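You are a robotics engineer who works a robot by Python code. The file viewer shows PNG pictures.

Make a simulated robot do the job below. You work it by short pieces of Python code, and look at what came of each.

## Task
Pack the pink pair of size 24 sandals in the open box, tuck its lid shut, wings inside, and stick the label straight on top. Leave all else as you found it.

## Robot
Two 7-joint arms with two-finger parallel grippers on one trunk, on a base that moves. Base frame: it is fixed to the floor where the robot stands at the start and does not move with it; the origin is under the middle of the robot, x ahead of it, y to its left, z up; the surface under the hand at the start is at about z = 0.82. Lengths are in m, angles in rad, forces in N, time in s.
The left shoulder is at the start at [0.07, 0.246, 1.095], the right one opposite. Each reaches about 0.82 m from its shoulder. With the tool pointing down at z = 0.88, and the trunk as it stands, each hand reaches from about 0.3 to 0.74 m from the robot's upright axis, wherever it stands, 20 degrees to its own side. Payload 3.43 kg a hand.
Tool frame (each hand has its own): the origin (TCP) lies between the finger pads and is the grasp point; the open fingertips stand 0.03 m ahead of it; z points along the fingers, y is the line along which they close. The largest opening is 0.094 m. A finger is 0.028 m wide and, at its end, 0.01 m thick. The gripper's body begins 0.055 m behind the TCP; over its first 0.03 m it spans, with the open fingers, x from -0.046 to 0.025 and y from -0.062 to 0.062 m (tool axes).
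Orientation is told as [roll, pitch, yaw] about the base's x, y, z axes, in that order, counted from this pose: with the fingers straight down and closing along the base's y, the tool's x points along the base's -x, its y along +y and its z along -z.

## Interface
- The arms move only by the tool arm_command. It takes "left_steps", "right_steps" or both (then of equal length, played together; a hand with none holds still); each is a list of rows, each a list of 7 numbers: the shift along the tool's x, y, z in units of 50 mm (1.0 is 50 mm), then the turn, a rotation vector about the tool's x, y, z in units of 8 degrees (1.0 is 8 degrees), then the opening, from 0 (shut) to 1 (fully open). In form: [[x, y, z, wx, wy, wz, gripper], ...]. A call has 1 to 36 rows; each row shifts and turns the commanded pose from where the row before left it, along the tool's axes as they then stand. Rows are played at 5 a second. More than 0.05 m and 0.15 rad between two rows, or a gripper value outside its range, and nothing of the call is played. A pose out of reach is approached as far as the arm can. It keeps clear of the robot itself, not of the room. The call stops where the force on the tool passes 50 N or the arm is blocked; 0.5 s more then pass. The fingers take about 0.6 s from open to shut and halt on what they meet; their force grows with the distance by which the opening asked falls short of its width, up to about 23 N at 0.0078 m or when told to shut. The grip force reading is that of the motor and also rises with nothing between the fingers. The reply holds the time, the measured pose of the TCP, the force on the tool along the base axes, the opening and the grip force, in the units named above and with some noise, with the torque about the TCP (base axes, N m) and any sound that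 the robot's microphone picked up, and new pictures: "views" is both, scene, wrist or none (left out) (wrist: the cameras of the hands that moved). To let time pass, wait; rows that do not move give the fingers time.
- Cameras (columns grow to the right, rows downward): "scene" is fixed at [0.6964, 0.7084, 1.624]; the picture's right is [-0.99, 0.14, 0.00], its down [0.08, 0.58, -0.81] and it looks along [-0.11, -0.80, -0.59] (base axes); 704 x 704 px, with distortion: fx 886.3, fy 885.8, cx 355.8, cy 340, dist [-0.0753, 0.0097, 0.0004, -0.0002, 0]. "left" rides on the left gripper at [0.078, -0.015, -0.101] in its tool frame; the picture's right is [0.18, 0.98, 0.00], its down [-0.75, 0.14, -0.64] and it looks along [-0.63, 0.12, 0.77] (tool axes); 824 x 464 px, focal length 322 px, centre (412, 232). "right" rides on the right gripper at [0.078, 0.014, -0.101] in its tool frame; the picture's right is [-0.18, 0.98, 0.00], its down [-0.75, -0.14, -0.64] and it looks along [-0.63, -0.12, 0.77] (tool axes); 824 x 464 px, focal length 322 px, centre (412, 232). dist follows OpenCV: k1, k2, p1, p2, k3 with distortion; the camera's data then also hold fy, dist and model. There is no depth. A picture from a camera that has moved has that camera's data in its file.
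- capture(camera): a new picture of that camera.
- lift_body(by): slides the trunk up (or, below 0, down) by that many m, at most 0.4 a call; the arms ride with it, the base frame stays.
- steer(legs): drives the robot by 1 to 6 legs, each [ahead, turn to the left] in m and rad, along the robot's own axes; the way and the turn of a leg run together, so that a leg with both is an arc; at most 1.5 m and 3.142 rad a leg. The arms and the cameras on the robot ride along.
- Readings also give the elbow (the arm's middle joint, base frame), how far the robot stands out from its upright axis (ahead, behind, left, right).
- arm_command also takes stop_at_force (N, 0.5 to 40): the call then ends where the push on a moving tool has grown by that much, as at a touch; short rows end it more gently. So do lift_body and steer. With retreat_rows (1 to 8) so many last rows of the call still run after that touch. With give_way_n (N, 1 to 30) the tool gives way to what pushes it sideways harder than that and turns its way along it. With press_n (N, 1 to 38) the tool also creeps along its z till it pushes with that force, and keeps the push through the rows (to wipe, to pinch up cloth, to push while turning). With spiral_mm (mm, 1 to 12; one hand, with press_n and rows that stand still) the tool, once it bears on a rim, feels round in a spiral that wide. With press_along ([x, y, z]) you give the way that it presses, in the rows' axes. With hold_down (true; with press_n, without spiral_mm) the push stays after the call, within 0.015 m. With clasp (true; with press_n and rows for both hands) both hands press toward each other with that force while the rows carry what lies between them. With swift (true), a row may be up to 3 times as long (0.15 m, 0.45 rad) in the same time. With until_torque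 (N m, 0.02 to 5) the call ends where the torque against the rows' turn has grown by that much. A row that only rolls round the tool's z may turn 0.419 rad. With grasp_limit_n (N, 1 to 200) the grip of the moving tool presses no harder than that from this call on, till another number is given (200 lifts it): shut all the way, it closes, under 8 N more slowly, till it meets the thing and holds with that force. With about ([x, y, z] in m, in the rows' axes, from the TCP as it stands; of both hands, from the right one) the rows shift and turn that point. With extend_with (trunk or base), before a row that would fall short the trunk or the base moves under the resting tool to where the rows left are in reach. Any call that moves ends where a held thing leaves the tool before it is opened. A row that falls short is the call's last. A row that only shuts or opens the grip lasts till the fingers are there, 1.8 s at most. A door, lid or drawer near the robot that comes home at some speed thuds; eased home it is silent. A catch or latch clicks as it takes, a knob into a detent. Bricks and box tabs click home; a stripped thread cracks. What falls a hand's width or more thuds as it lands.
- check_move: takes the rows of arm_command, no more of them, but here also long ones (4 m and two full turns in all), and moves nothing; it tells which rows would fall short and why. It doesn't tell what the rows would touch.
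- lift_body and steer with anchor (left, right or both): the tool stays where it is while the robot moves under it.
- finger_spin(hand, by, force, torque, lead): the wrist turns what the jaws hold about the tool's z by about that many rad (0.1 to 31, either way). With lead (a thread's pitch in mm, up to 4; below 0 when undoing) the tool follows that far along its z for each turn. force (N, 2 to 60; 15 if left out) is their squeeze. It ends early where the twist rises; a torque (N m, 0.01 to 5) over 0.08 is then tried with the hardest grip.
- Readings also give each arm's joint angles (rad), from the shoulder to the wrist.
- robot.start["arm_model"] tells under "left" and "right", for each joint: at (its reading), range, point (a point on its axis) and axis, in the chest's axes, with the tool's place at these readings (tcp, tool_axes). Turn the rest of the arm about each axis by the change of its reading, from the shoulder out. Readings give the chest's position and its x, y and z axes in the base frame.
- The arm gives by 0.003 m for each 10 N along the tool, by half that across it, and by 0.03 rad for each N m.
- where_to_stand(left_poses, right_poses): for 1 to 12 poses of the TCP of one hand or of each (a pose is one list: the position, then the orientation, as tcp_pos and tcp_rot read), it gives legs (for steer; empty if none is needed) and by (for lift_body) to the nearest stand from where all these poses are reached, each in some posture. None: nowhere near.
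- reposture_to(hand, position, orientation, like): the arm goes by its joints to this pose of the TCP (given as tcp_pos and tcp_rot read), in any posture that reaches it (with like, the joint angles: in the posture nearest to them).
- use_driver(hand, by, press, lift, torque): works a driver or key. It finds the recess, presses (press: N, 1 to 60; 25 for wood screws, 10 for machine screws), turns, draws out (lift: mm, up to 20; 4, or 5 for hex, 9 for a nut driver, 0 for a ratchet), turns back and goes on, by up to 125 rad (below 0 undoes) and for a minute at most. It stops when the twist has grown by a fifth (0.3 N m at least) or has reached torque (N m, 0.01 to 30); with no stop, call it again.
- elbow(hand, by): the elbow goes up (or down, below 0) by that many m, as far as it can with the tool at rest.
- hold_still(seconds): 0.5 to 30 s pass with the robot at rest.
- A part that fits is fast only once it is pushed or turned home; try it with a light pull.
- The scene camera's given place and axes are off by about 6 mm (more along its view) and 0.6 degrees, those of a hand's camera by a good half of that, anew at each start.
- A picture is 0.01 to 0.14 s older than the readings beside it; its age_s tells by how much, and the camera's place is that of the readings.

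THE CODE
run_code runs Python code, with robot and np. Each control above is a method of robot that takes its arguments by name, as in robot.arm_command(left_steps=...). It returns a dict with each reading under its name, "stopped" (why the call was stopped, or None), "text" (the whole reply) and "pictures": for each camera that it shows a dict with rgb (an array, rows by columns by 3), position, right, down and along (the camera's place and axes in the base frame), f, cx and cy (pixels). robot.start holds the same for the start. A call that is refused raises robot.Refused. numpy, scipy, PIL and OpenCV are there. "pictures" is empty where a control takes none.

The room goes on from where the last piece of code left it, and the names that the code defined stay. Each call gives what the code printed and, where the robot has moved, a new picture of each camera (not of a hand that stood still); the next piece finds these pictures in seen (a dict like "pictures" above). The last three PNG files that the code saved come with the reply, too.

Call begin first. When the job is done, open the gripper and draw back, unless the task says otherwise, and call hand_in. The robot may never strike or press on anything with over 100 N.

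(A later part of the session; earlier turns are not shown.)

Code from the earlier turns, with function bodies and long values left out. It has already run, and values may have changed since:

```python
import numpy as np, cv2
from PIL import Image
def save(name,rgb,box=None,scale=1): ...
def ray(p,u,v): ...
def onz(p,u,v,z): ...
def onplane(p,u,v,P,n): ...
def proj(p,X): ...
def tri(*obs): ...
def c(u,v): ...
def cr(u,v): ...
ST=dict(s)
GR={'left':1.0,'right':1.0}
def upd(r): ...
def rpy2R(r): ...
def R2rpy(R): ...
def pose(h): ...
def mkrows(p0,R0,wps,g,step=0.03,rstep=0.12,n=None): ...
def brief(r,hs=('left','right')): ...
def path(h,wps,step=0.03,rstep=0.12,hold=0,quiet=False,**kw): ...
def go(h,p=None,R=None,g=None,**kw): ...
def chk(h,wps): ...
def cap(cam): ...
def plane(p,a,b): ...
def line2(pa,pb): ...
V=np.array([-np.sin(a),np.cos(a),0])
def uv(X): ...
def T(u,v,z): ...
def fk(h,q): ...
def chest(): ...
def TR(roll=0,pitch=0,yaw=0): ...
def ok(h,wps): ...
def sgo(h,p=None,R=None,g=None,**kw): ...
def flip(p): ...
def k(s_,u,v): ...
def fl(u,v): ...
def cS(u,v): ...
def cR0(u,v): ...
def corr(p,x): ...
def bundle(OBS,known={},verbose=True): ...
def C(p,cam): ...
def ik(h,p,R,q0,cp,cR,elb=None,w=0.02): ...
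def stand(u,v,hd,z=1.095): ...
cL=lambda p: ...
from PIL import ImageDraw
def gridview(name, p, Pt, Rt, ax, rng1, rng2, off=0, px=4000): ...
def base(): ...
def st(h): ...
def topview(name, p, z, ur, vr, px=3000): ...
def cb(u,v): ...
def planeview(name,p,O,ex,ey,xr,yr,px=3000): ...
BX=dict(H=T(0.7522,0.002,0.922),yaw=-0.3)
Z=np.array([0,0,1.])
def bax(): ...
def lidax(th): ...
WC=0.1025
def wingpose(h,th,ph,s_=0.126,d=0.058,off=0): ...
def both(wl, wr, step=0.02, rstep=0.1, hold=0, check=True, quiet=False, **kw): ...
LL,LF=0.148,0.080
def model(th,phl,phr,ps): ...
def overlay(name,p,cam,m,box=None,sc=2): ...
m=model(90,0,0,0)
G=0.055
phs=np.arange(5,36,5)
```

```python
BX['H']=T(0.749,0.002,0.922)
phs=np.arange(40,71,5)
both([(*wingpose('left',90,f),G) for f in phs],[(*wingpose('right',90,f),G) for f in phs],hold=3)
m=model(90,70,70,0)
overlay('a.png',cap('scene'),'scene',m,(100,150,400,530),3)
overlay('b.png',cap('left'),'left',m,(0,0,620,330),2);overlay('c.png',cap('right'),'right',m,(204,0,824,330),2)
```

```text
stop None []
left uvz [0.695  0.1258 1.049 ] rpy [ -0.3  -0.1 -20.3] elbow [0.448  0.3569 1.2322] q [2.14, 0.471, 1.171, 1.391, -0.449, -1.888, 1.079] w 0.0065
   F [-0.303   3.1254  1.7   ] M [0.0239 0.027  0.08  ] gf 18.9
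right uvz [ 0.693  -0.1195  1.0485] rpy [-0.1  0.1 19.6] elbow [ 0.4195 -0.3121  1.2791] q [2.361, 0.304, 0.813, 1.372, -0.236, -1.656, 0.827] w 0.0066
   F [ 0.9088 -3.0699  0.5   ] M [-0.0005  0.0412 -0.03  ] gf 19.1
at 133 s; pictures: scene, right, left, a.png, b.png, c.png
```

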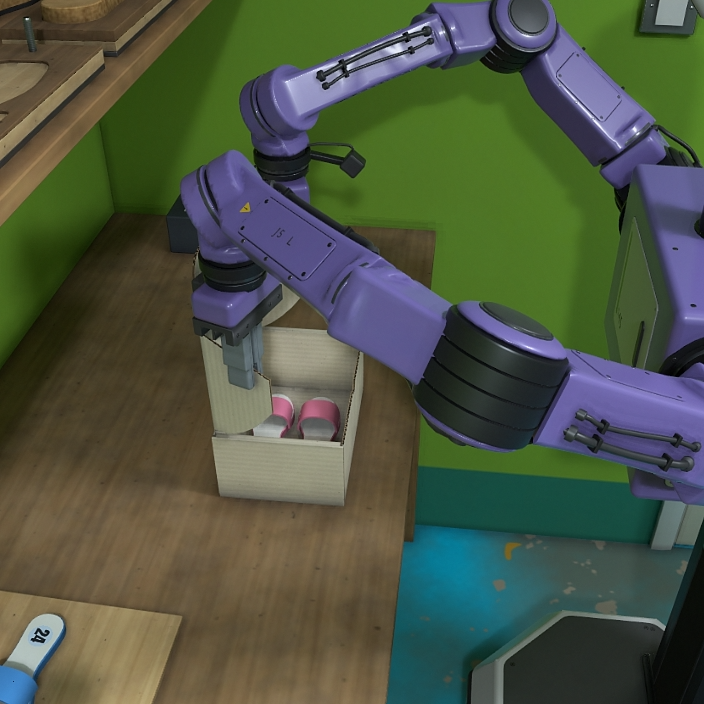

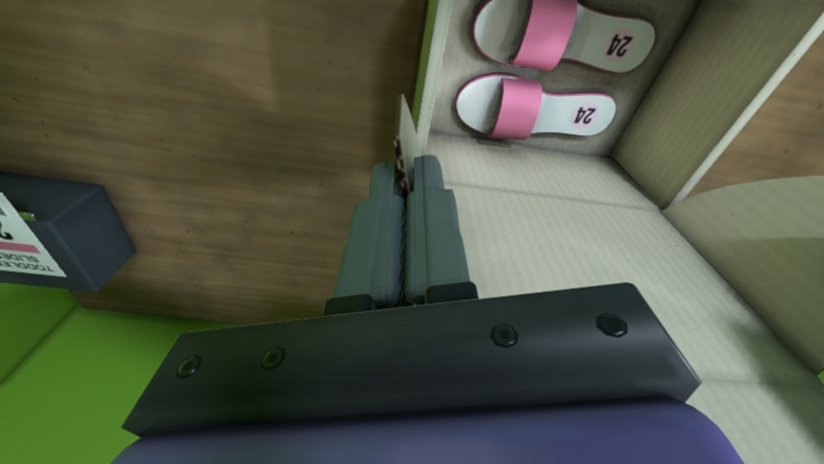

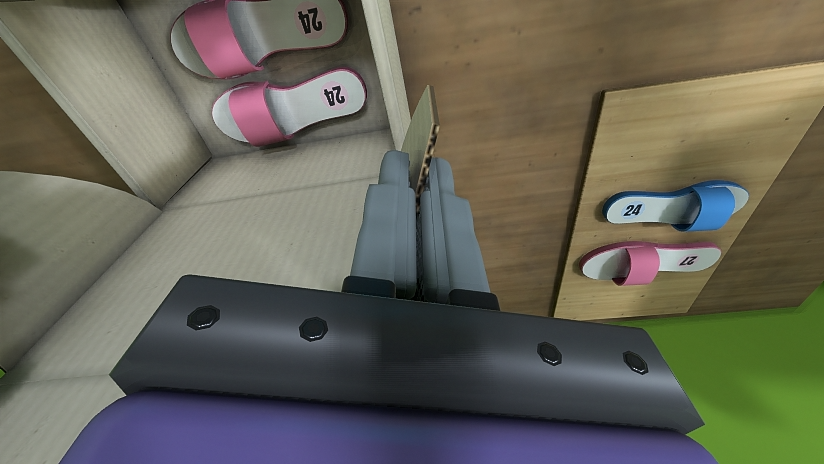

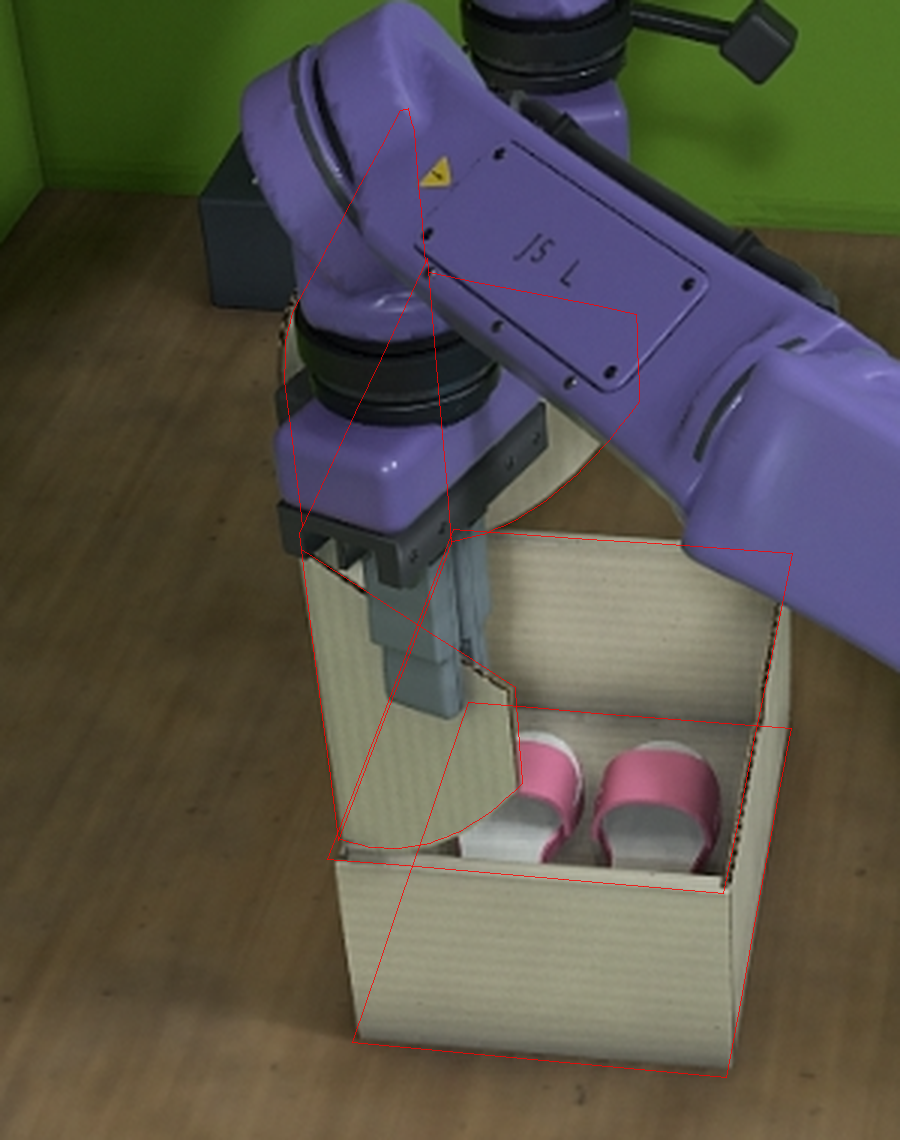

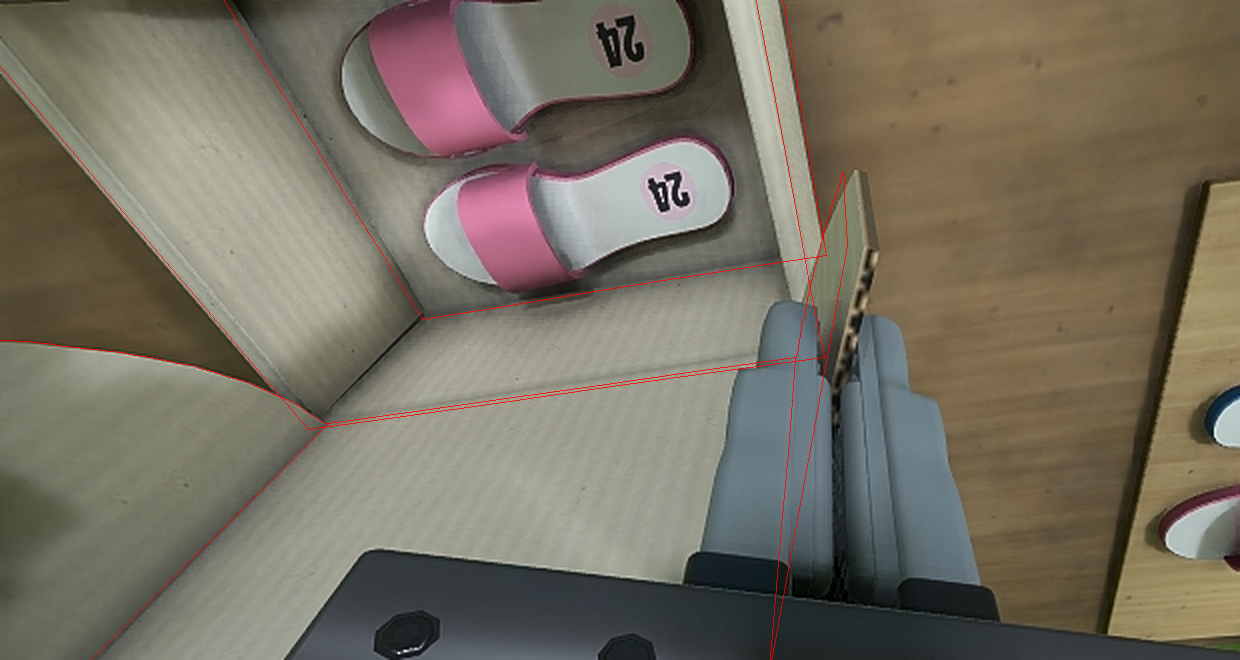

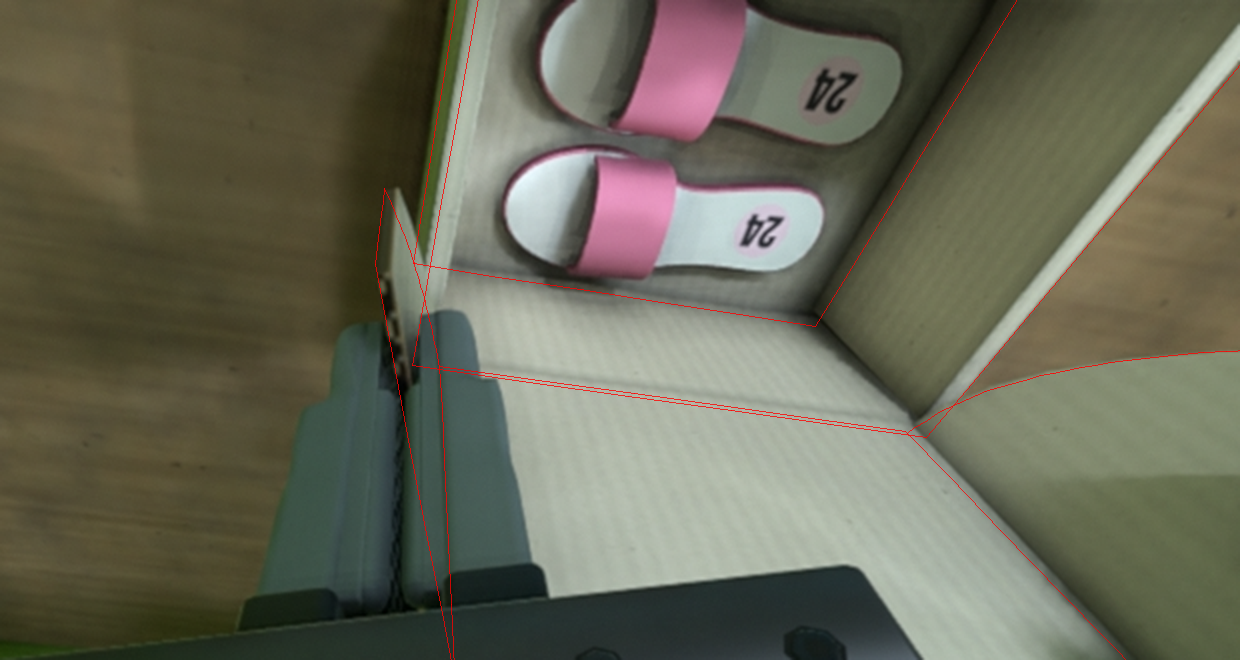

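```python
BX['H']=T(0.7475,0.002,0.922)
phs=np.arange(75,101,5)
both([(*wingpose('left',90,f),G) for f in phs],[(*wingpose('right',90,f),G) for f in phs],hold=5)
overlay('a.png',cap('scene'),'scene',model(90,100,100,0),(100,150,400,530),2.5)
gs=[0.15,0.25,0.35,0.45,0.55,0.65]
both([(None,None,g) for g in gs],[(None,None,g) for g in gs],hold=6)
```

```text
stop None []
left uvz [0.6906 0.0927 1.0476] rpy [ 0.2 -0.4  9.7] elbow [0.4472 0.325  1.2511] q [2.225, 0.353, 1.049, 1.368, -0.374, -1.78, 1.555] w 0.0065
   F [-0.3902  2.2755  3.8   ] M [ 0.0025 -0.0097  0.01  ] gf 18.6
right uvz [ 0.6888 -0.0902  1.0477] rpy [ -0.1   0.2 -10.3] elbow [ 0.4142 -0.2764  1.2935] q [2.414, 0.173, 0.717, 1.342, -0.11, -1.588, 1.292] w 0.0066
   F [-0.5866 -1.7047 -0.8   ] M [-0.0021 -0.0316 -0.03  ] gf 19.3
stop None []
left uvz [0.6913 0.092  1.0486] rpy [-0.1 -0.2  9.8] elbow [0.4479 0.3266 1.2513] q [2.225, 0.354, 1.049, 1.368, -0.375, -1.775, 1.552] w 0.0616
   F [-0.9514  0.4741  0.2   ] M [-0.0071 -0.0122  0.    ] gf 0.2
right uvz [ 0.6909 -0.0901  1.0485] rpy [  0.4   0.3 -10.3] elbow [ 0.4142 -0.2764  1.2935] q [2.412, 0.176, 0.719, 1.339, -0.105, -1.588, 1.288] w 0.0617
   F [-0.1585 -0.972  -0.5   ] M [0.0193 0.0051 0.    ] gf 0.2
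at 139 s; pictures: scene, right, left, a.png
```

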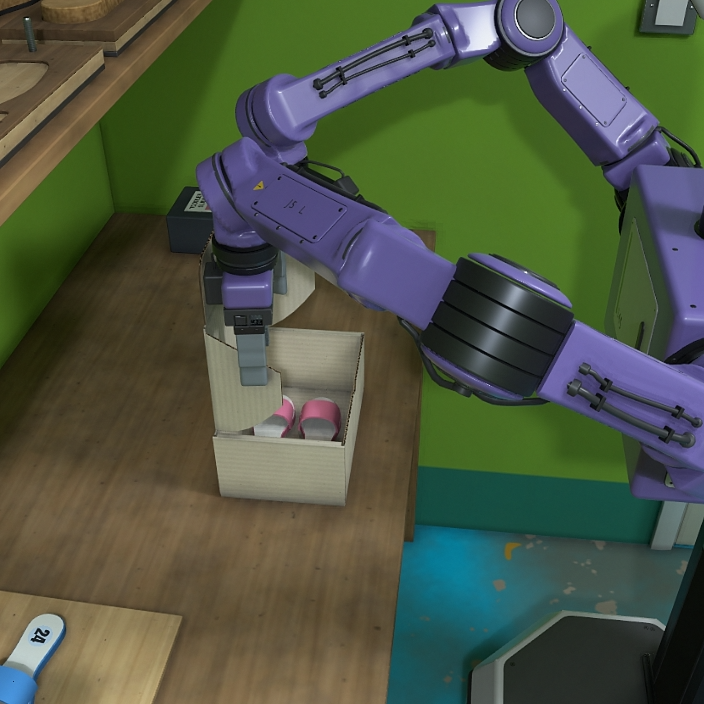

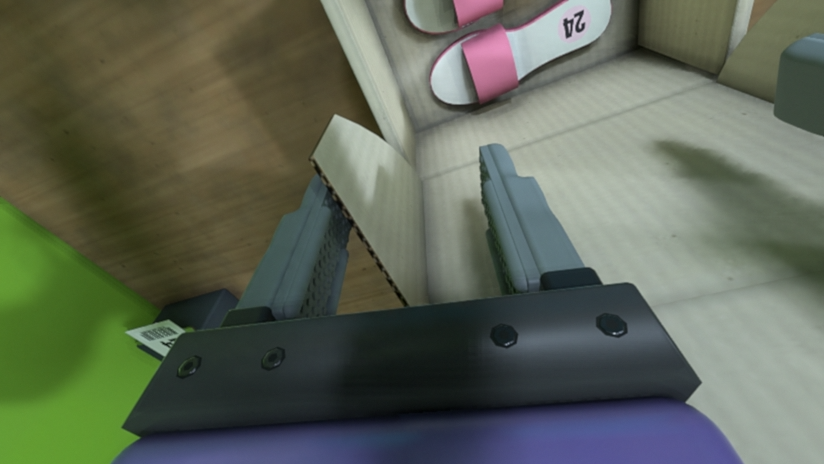

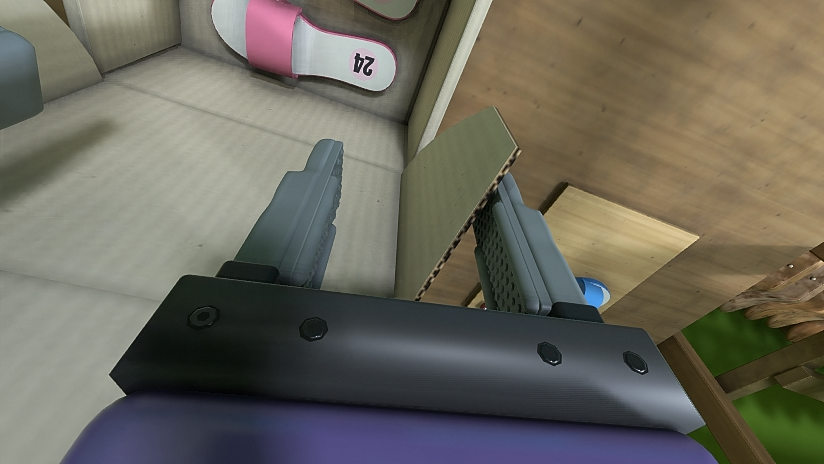

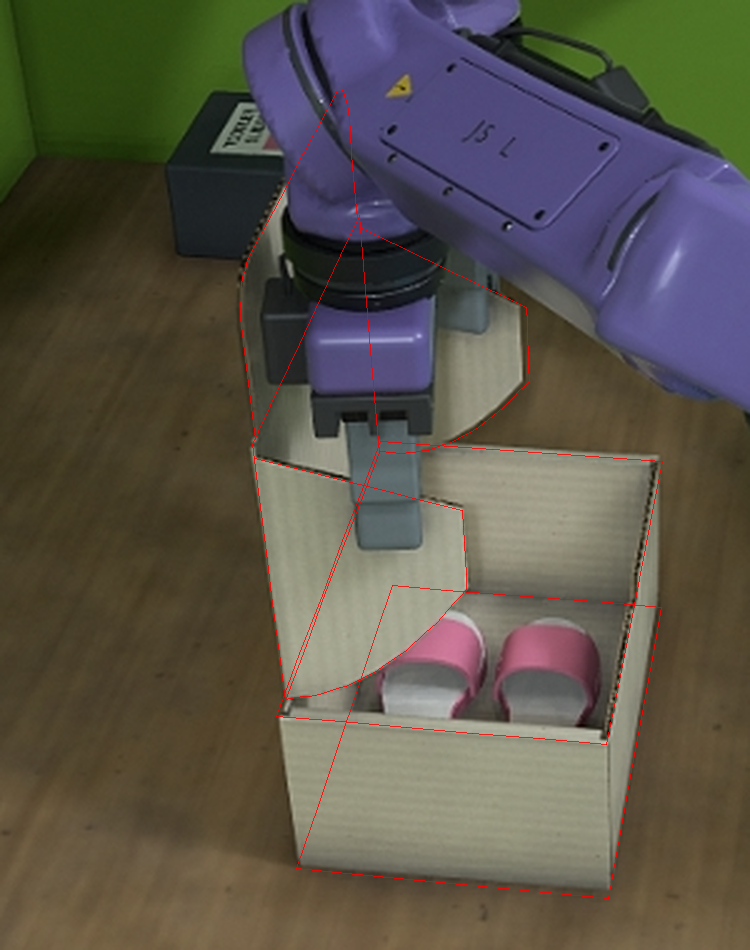

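```python
def wingang(h,p):
    # angle of own wing from its outer top corner in own camera is picked by hand; here only overlays
    pass
phs=np.arange(95,59,-5)
both([(*wingpose('left',90,f),0.65) for f in phs],[(*wingpose('right',90,f),0.65) for f in phs],hold=8)
Lw=cap('left');Rw=cap('right')
overlay('a.png',Lw,'left',model(90,60,60,0),(100,0,620,330),2);overlay('b.png',Rw,'right',model(90,60,60,0),(204,0,724,330),2)
```

```text
stop None []
left uvz [0.6972 0.1344 1.0479] rpy [ -0.1   0.1 -30.4] elbow [0.4535 0.3609 1.2206] q [2.108, 0.497, 1.211, 1.393, -0.475, -1.923, 0.916] w 0.0614
   F [ 1.2622 -0.0824  0.    ] M [ 0.    0.   -0.01] gf 0.0
right uvz [ 0.6971 -0.129   1.048 ] rpy [-0.2 -0.1 29.5] elbow [ 0.4223 -0.3172  1.2706] q [2.325, 0.349, 0.867, 1.368, -0.286, -1.695, 0.684] w 0.0617
   F [ 0.2442 -0.1427  1.2   ] M [ 0.0102 -0.0387 -0.03  ] gf 0.1
at 143 s; pictures: scene, right, left, a.png, b.png
```

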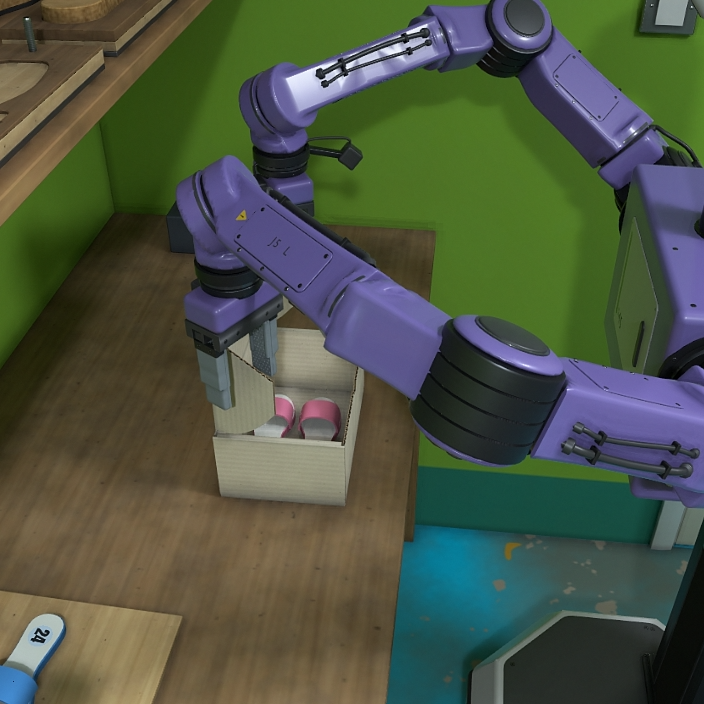

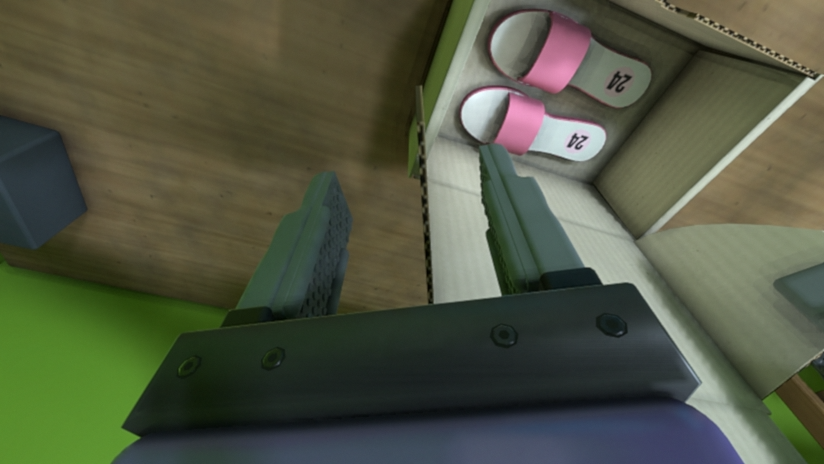

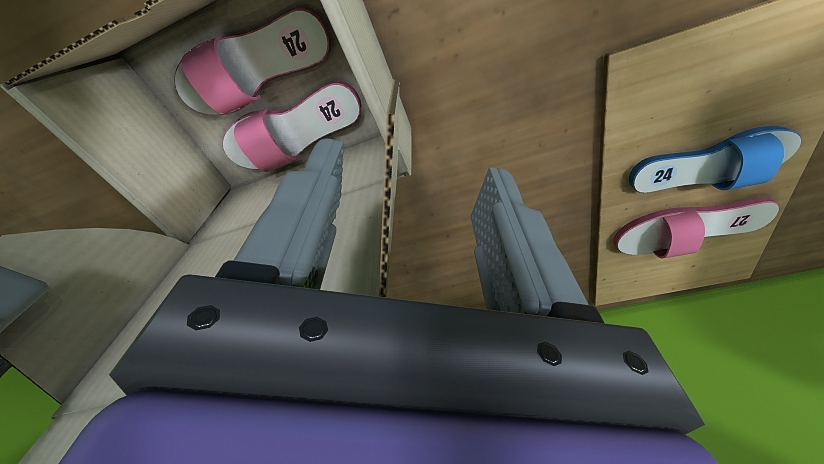

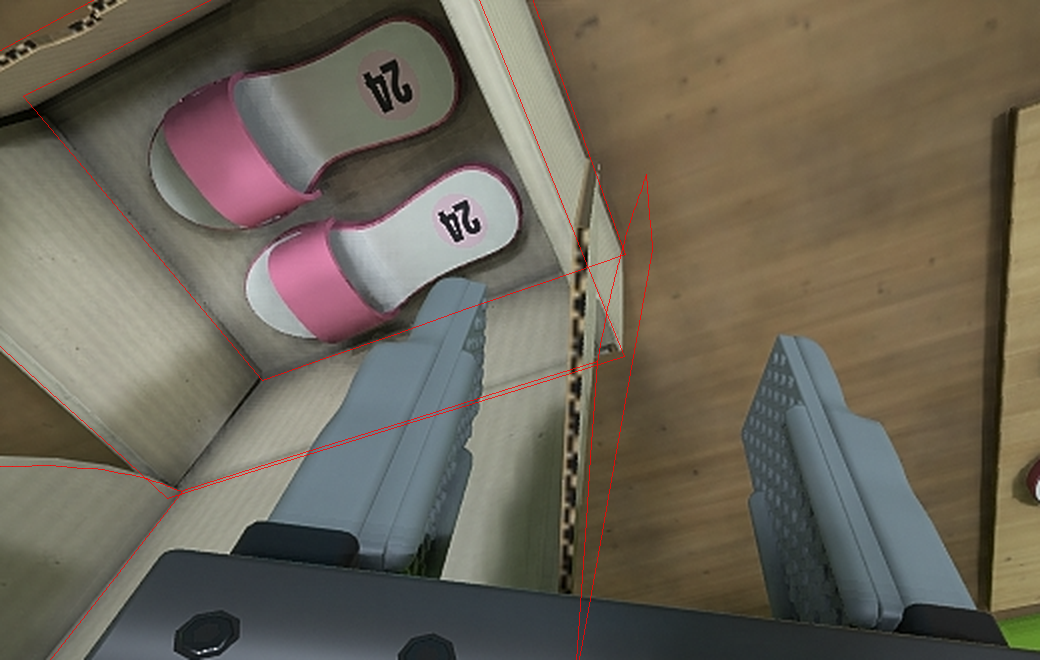

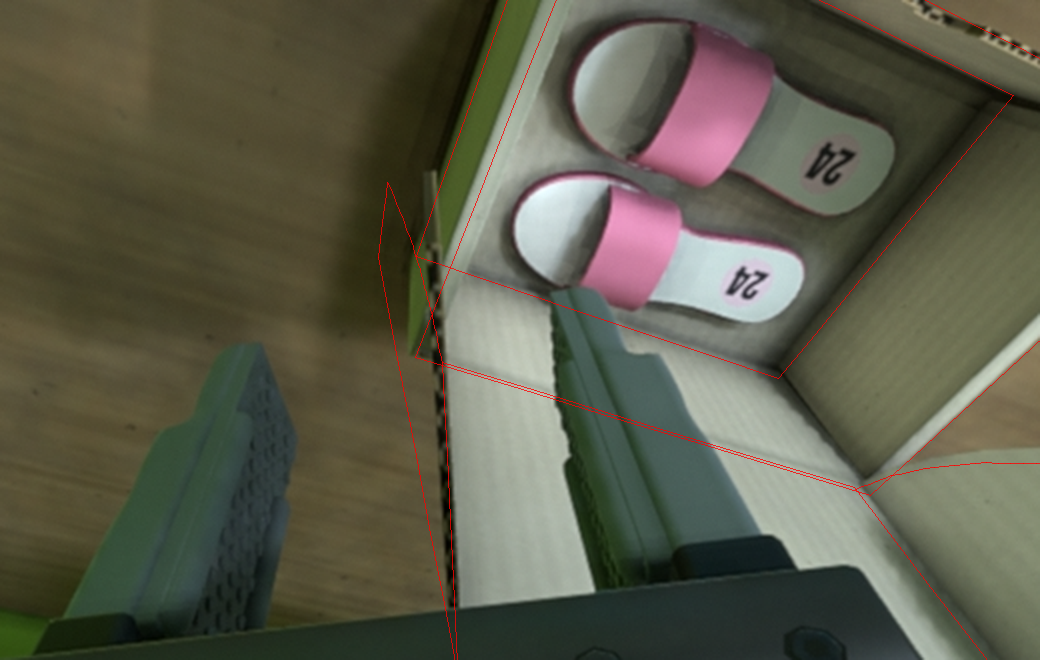

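```python
def wp2(th,f,g,s_=0.118,d=0.056): return [(*wingpose('left',th,f,s_,d),g)],[(*wingpose('right',th,f,s_,d),g)]
def wseq(lst,**kw):
    wl=[];wr=[]
    for x in lst:
        a_,b_=wp2(*x);wl+=a_;wr+=b_
    return both(wl,wr,**kw)
wseq([(90,65,0.5),(90,70,0.3),(90,72,0.12)],hold=3,quiet=True)
wseq([(90,f,0.12) for f in (76,80,84,88,92,95)],hold=2)
wseq([(90,94,G)],hold=6)
wseq([(t,94,G) for t in np.arange(87,71,-3)],hold=4)
m=model(72,94,94,0)
overlay('a.png',cap('scene'),'scene',m,(130,180,430,530),3)
overlay('b.png',cap('left'),'left',m,(0,0,620,330),2);overlay('c.png',cap('right'),'right',m,(204,0,824,330),2)
```

```text
stop None []
left uvz [0.6932 0.1007 1.0395] rpy [0.2 0.5 4.6] elbow [0.4464 0.3285 1.2442] q [2.204, 0.375, 1.054, 1.375, -0.389, -1.782, 1.459] w 0.0116
   F [-0.0555  0.6057  0.4   ] M [0.029  0.0076 0.    ] gf 0.0
right uvz [ 0.691  -0.0966  1.0402] rpy [-0.1  0.1 -5.3] elbow [ 0.4192 -0.2829  1.2878] q [2.391, 0.204, 0.74, 1.356, -0.157, -1.583, 1.215] w 0.0116
   F [ 0.3251 -0.8452  0.4   ] M [-0.029  -0.0076  0.    ] gf 0.1
stop None []
left uvz [0.6907 0.1001 1.0411] rpy [-0.1 -0.   3.9] elbow [0.4501 0.3349 1.2422] q [2.192, 0.394, 1.082, 1.395, -0.417, -1.784, 1.466] w 0.0069
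   F [-0.4884  0.2854 -0.2   ] M [0.0163 0.056  0.    ] gf 16.7
right uvz [ 0.691  -0.0959  1.0406] rpy [ 0.1 -0.1 -4.6] elbow [ 0.4175 -0.2845  1.2872] q [2.393, 0.208, 0.742, 1.365, -0.164, -1.573, 1.204] w 0.0071
   F [-0.4123 -0.0048 -0.2   ] M [-0.0076  0.029  -0.03  ] gf 5.7
stop None []
left uvz [0.6584 0.102  1.017 ] rpy [ -1.4 -18.3   3.9] elbow [0.4174 0.3791 1.258 ] q [2.318, 0.552, 1.028, 1.85, -0.885, -1.41, 1.625] w 0.0069
   F [0.4645 1.776  0.8   ] M [-0.0036 -0.1043  0.03  ] gf 16.5
right uvz [ 0.6569 -0.0955  1.0168] rpy [  1.5 -18.   -4.3] elbow [ 0.372  -0.3065  1.3235] q [2.608, 0.281, 0.674, 1.824, -0.6, -1.056, 1.307] w 0.0071
   F [ 0.4678 -0.601  -0.6   ] M [0.0362 0.0198 0.04  ] gf 5.9
at 150 s; pictures: scene, right, left, a.png, b.png, c.png
```

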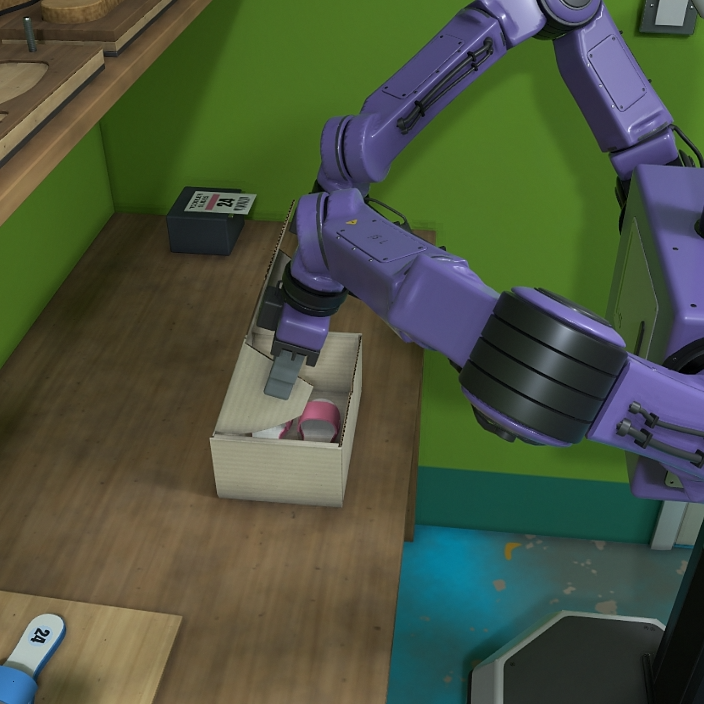

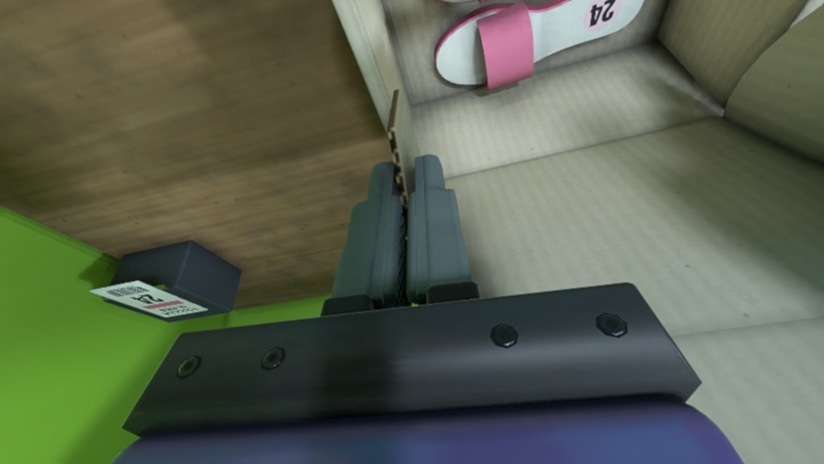

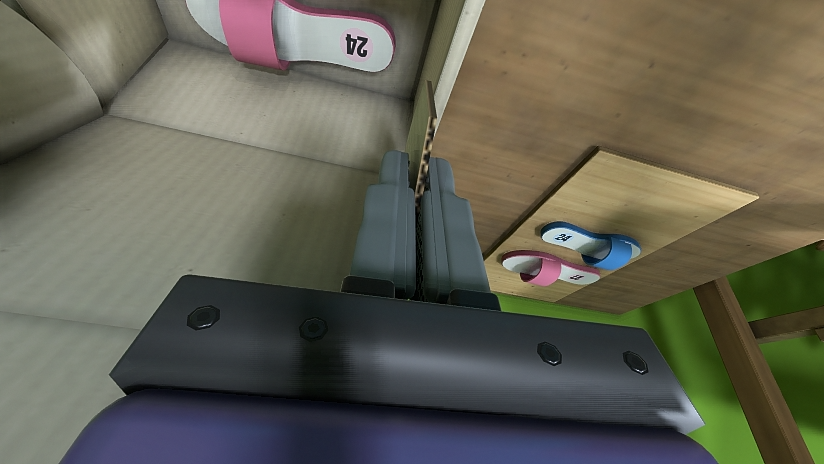

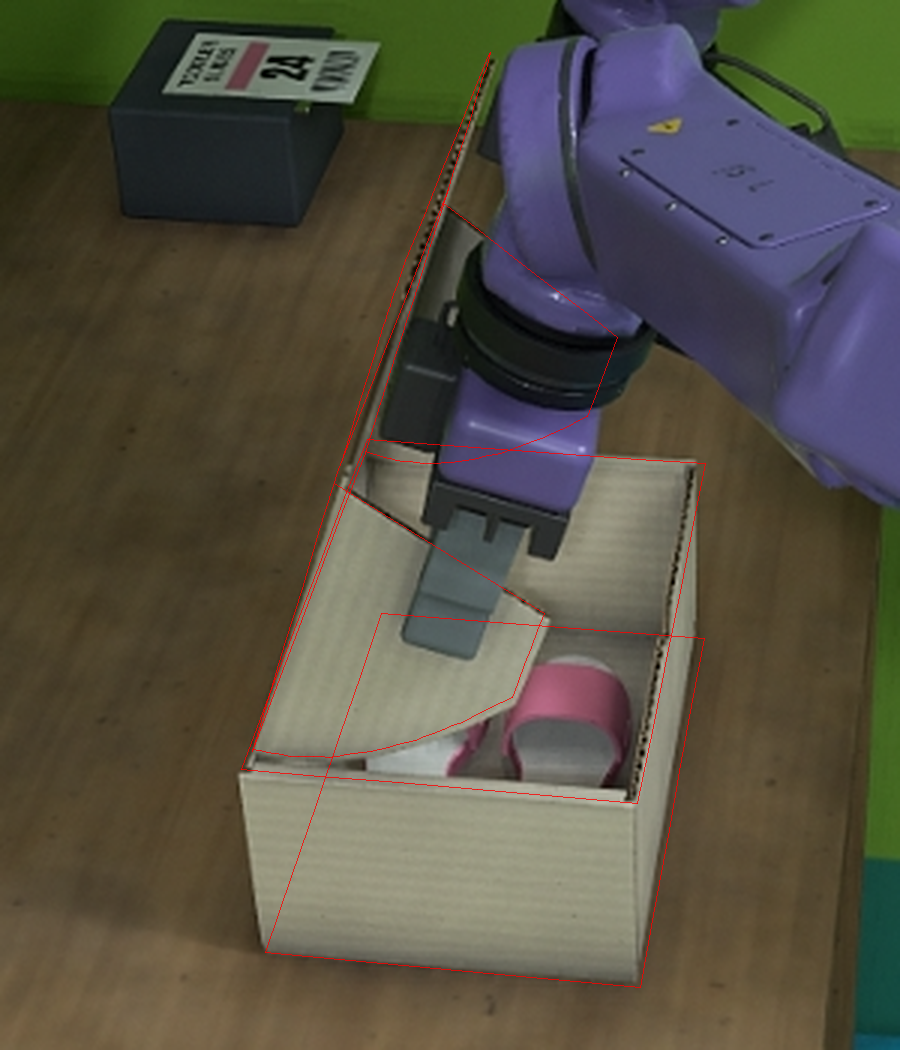

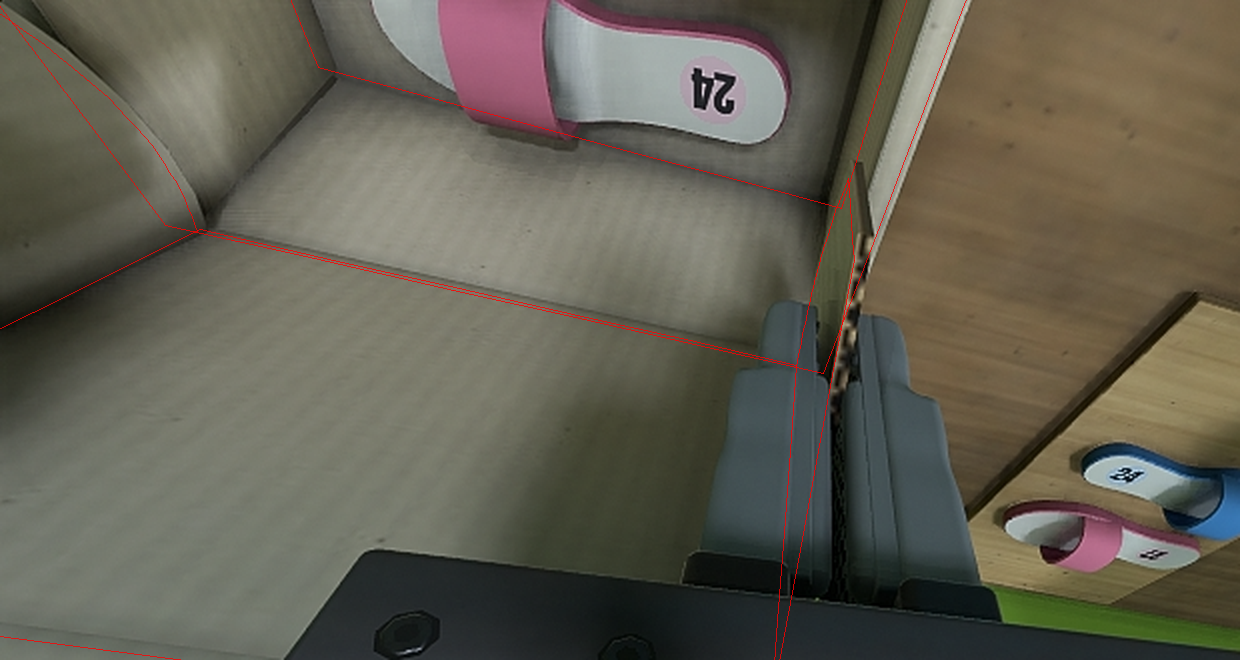

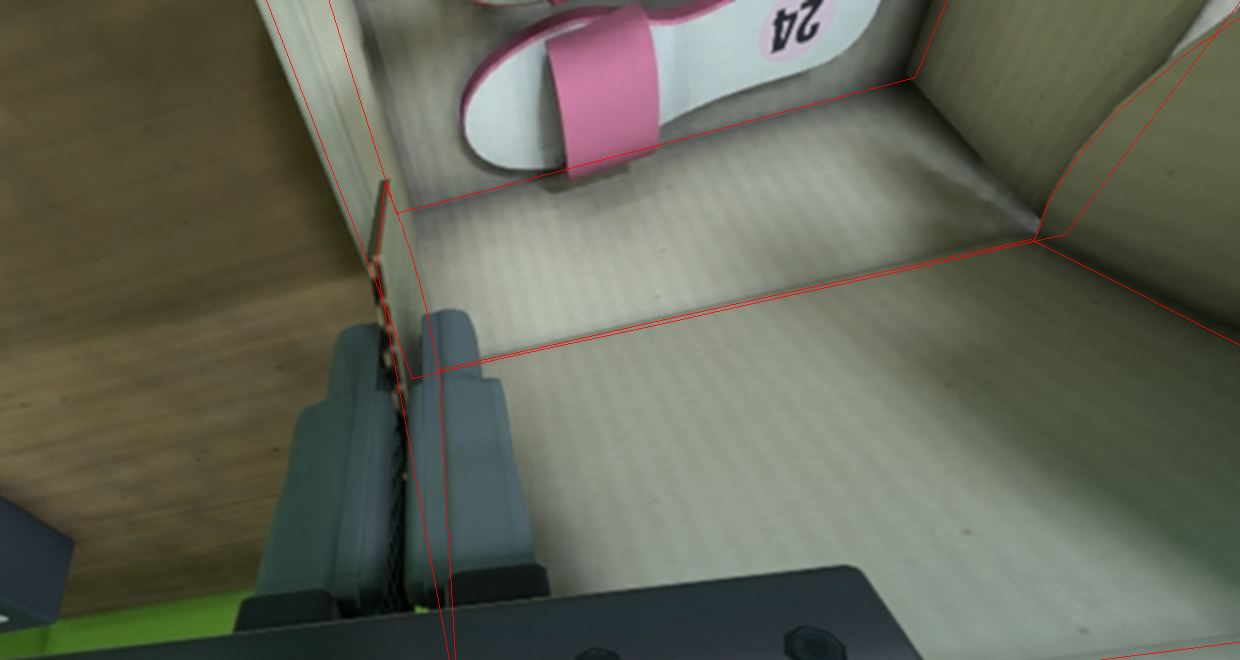

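```python
wseq([(t,94,G) for t in np.arange(69,47,-3)]+[(47,93,G)],hold=4)
m=model(47,93,93,0)
overlay('a.png',cap('scene'),'scene',m,(160,230,460,530),3)
overlay('b.png',cap('left'),'left',m,(0,0,620,330),2);overlay('c.png',cap('right'),'right',m,(204,0,824,330),2)
```

```text
stop None []
left uvz [0.626  0.1005 0.9707] rpy [ -3.2 -43.1   4.1] elbow [0.407  0.3899 1.2636] q [2.377, 0.578, 0.883, 2.272, -1.656, -1.239, 2.201] w 0.0069
   F [-0.0857  1.1147  3.    ] M [ 0.0035 -0.0921 -0.01  ] gf 16.8
right uvz [ 0.6255 -0.0955  0.9692] rpy [  2.6 -42.6  -4.4] elbow [ 0.3035 -0.1953  1.3646] q [2.902, -0.117, 0.468, 2.255, -1.679, -0.377, 2.288] w 0.0071
   F [ 0.1523 -0.5804 -0.4   ] M [ 0.03   -0.0748  0.02  ] gf 5.6
at 153 s; pictures: scene, right, left, a.png, b.png, c.png
```

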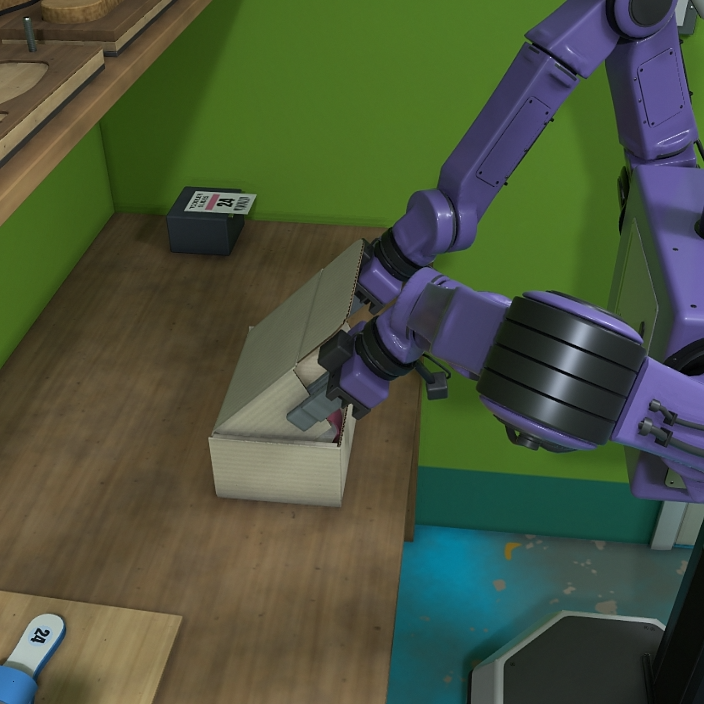

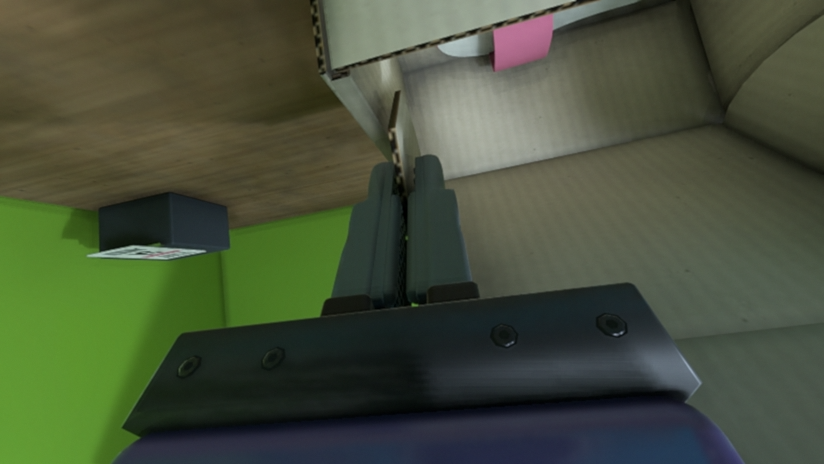

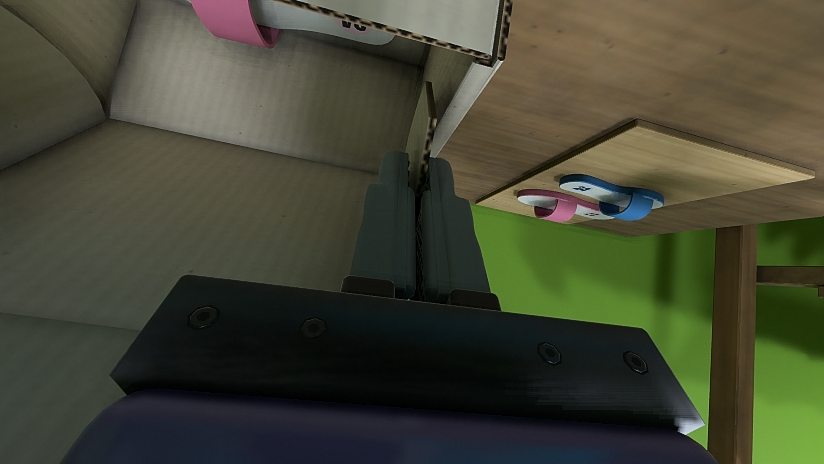

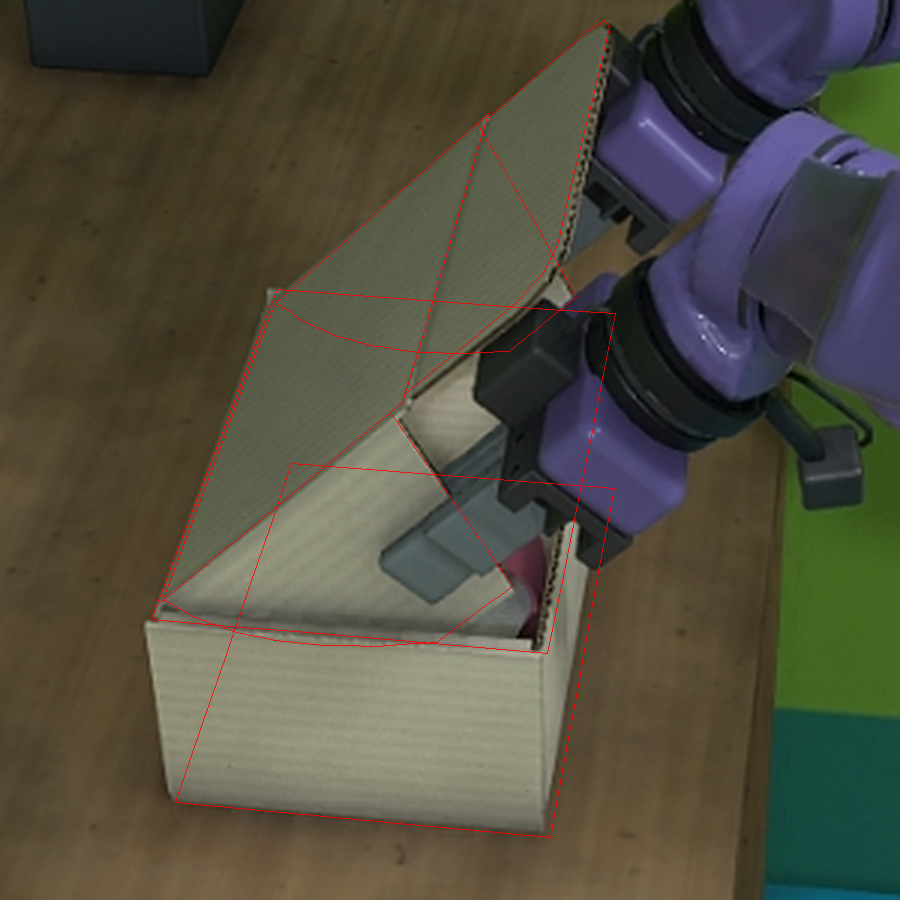

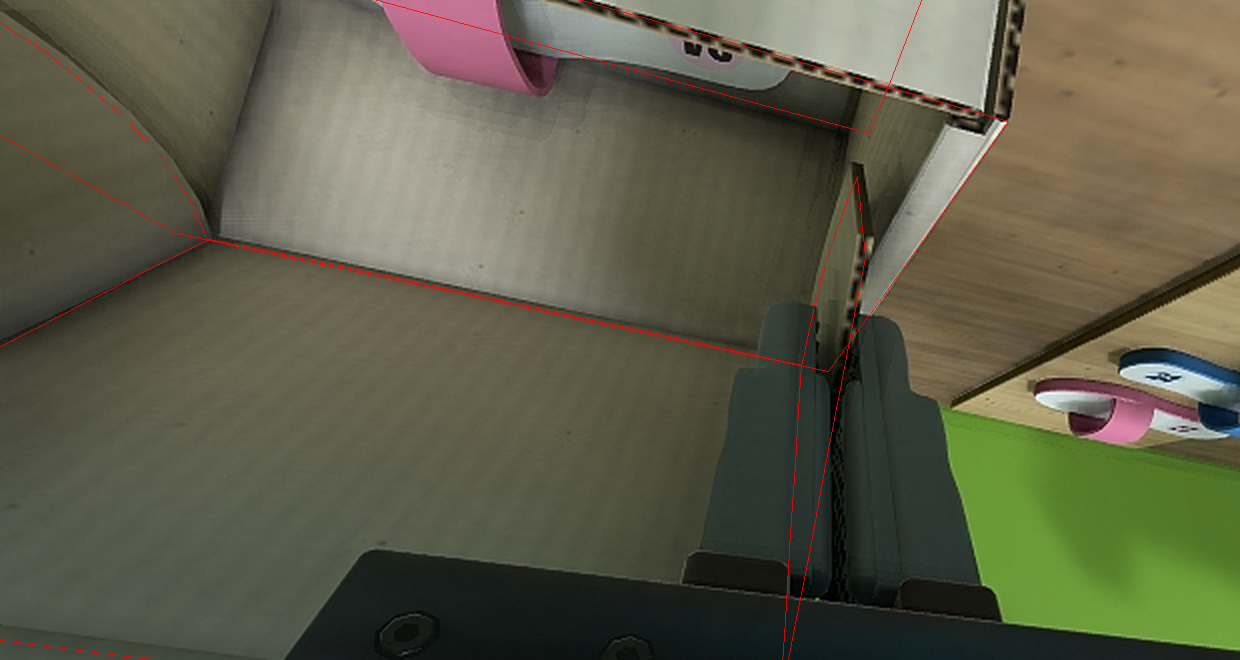

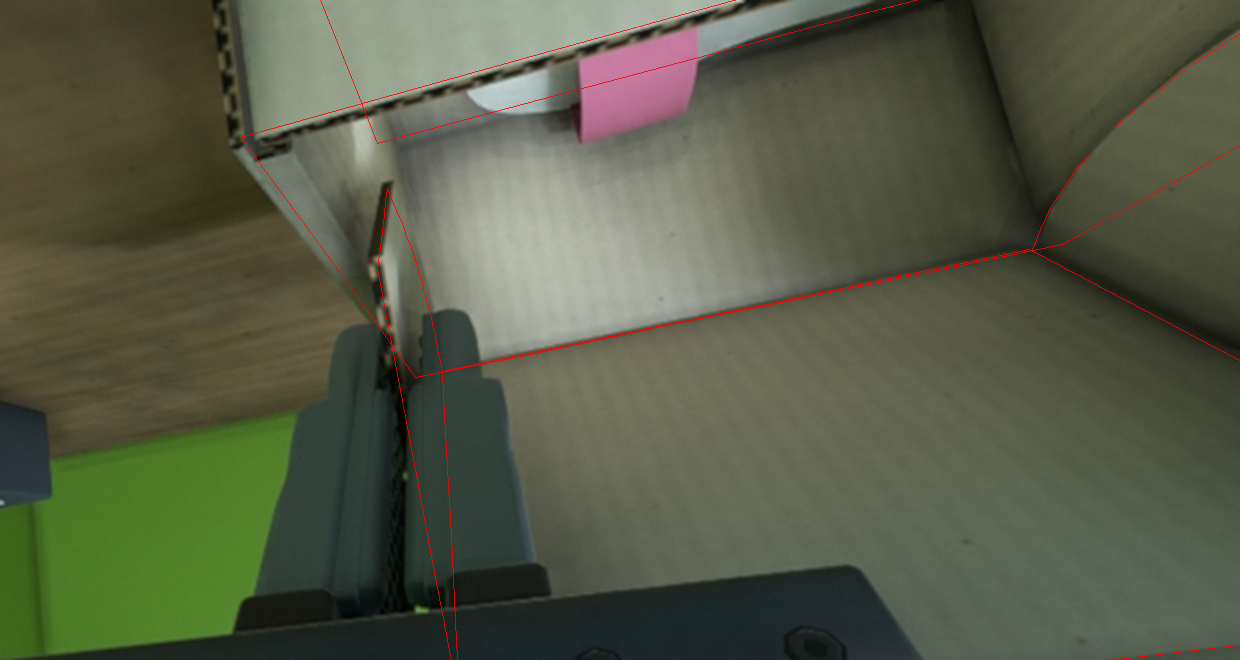

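```python
BX['H']=T(0.749,0.002,0.9215)
def flappose(th,ps,r_=0.058,vv=-0.112):
    bu,bv=bax();es,en=lidax(th);f=np.radians(ps);ef=np.cos(f)*es+np.sin(f)*en
    return BX['H']+LL*es+r_*ef+vv*bv,np.array([ef,np.cross(bv,ef),bv]).T
p,R=pose('right');es,en=lidax(47)
go('right',None,None,g=0.27,hold=3)
w=[(p+0.058*es+0.003*en,R),(p+0.062*es+0.01*en-0.13*V,R)]
if ok('right',w): path('right',w,step=0.012);st('right')
cp,cR=chest();q=np.array(ST['right_joint angles'])
for ps,vv in((0,-0.17),(0,-0.112),(50,-0.112),(102,-0.112),(102,-0.17)):
    p_,R_=flappose(47,ps,vv=vv)
    for it in range(4): q,e,er,pts=ik('right',p_,R_,q,cp,cR,elb=T(0.33,-0.5,1.15))
    print(ps,q.round(2),round(e,4),round(er,3),uv(pts[3]))
    if vv==-0.17 and ps==0: Qf=q.copy()
```

```text
t=153.9 stop=None | right: p=[0.5807, -0.2511, 0.9692] r=[0.046, -0.744, -0.334] F=[-0.1, -0.6, -0.5] w=0.0254 gf=0.0 | right joints allow a turn about the tool's z of: [0.698, -5.411]
NOT OK: right hand would fall short: row 6 (row 6: joint 1, 4 at its end (1 is at the shoulder); short by 0.033 m and 0.0 rad; the last pose is in reach with the trunk moved by -0.05 m; with extend_with the robot looks for a place from which the rows are in reach)
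0 [ 2.56  0.89  0.25  1.88 -2.82  1.39  2.97] 0.0 0.0 [ 0.3318 -0.4629  1.2333]
0 [ 2.47  0.82  0.39  1.93 -2.67  1.23  2.97] 0.0 0.0 [ 0.354  -0.4469  1.2361]
50 [ 2.26  1.    0.56  1.99 -2.83  1.09  2.16] 0.0 0.0 [ 0.3501 -0.4786  1.1804]
102 [ 2.07  0.92  0.63  1.85 -2.83  1.15  1.15] 0.0 0.0 [ 0.3813 -0.4637  1.1608]
102 [ 2.25  0.87  0.33  1.8  -2.83  1.41  1.  ] 0.0 0.0 [ 0.372  -0.4585  1.1929]
at 154 s; pictures: scene, right
```

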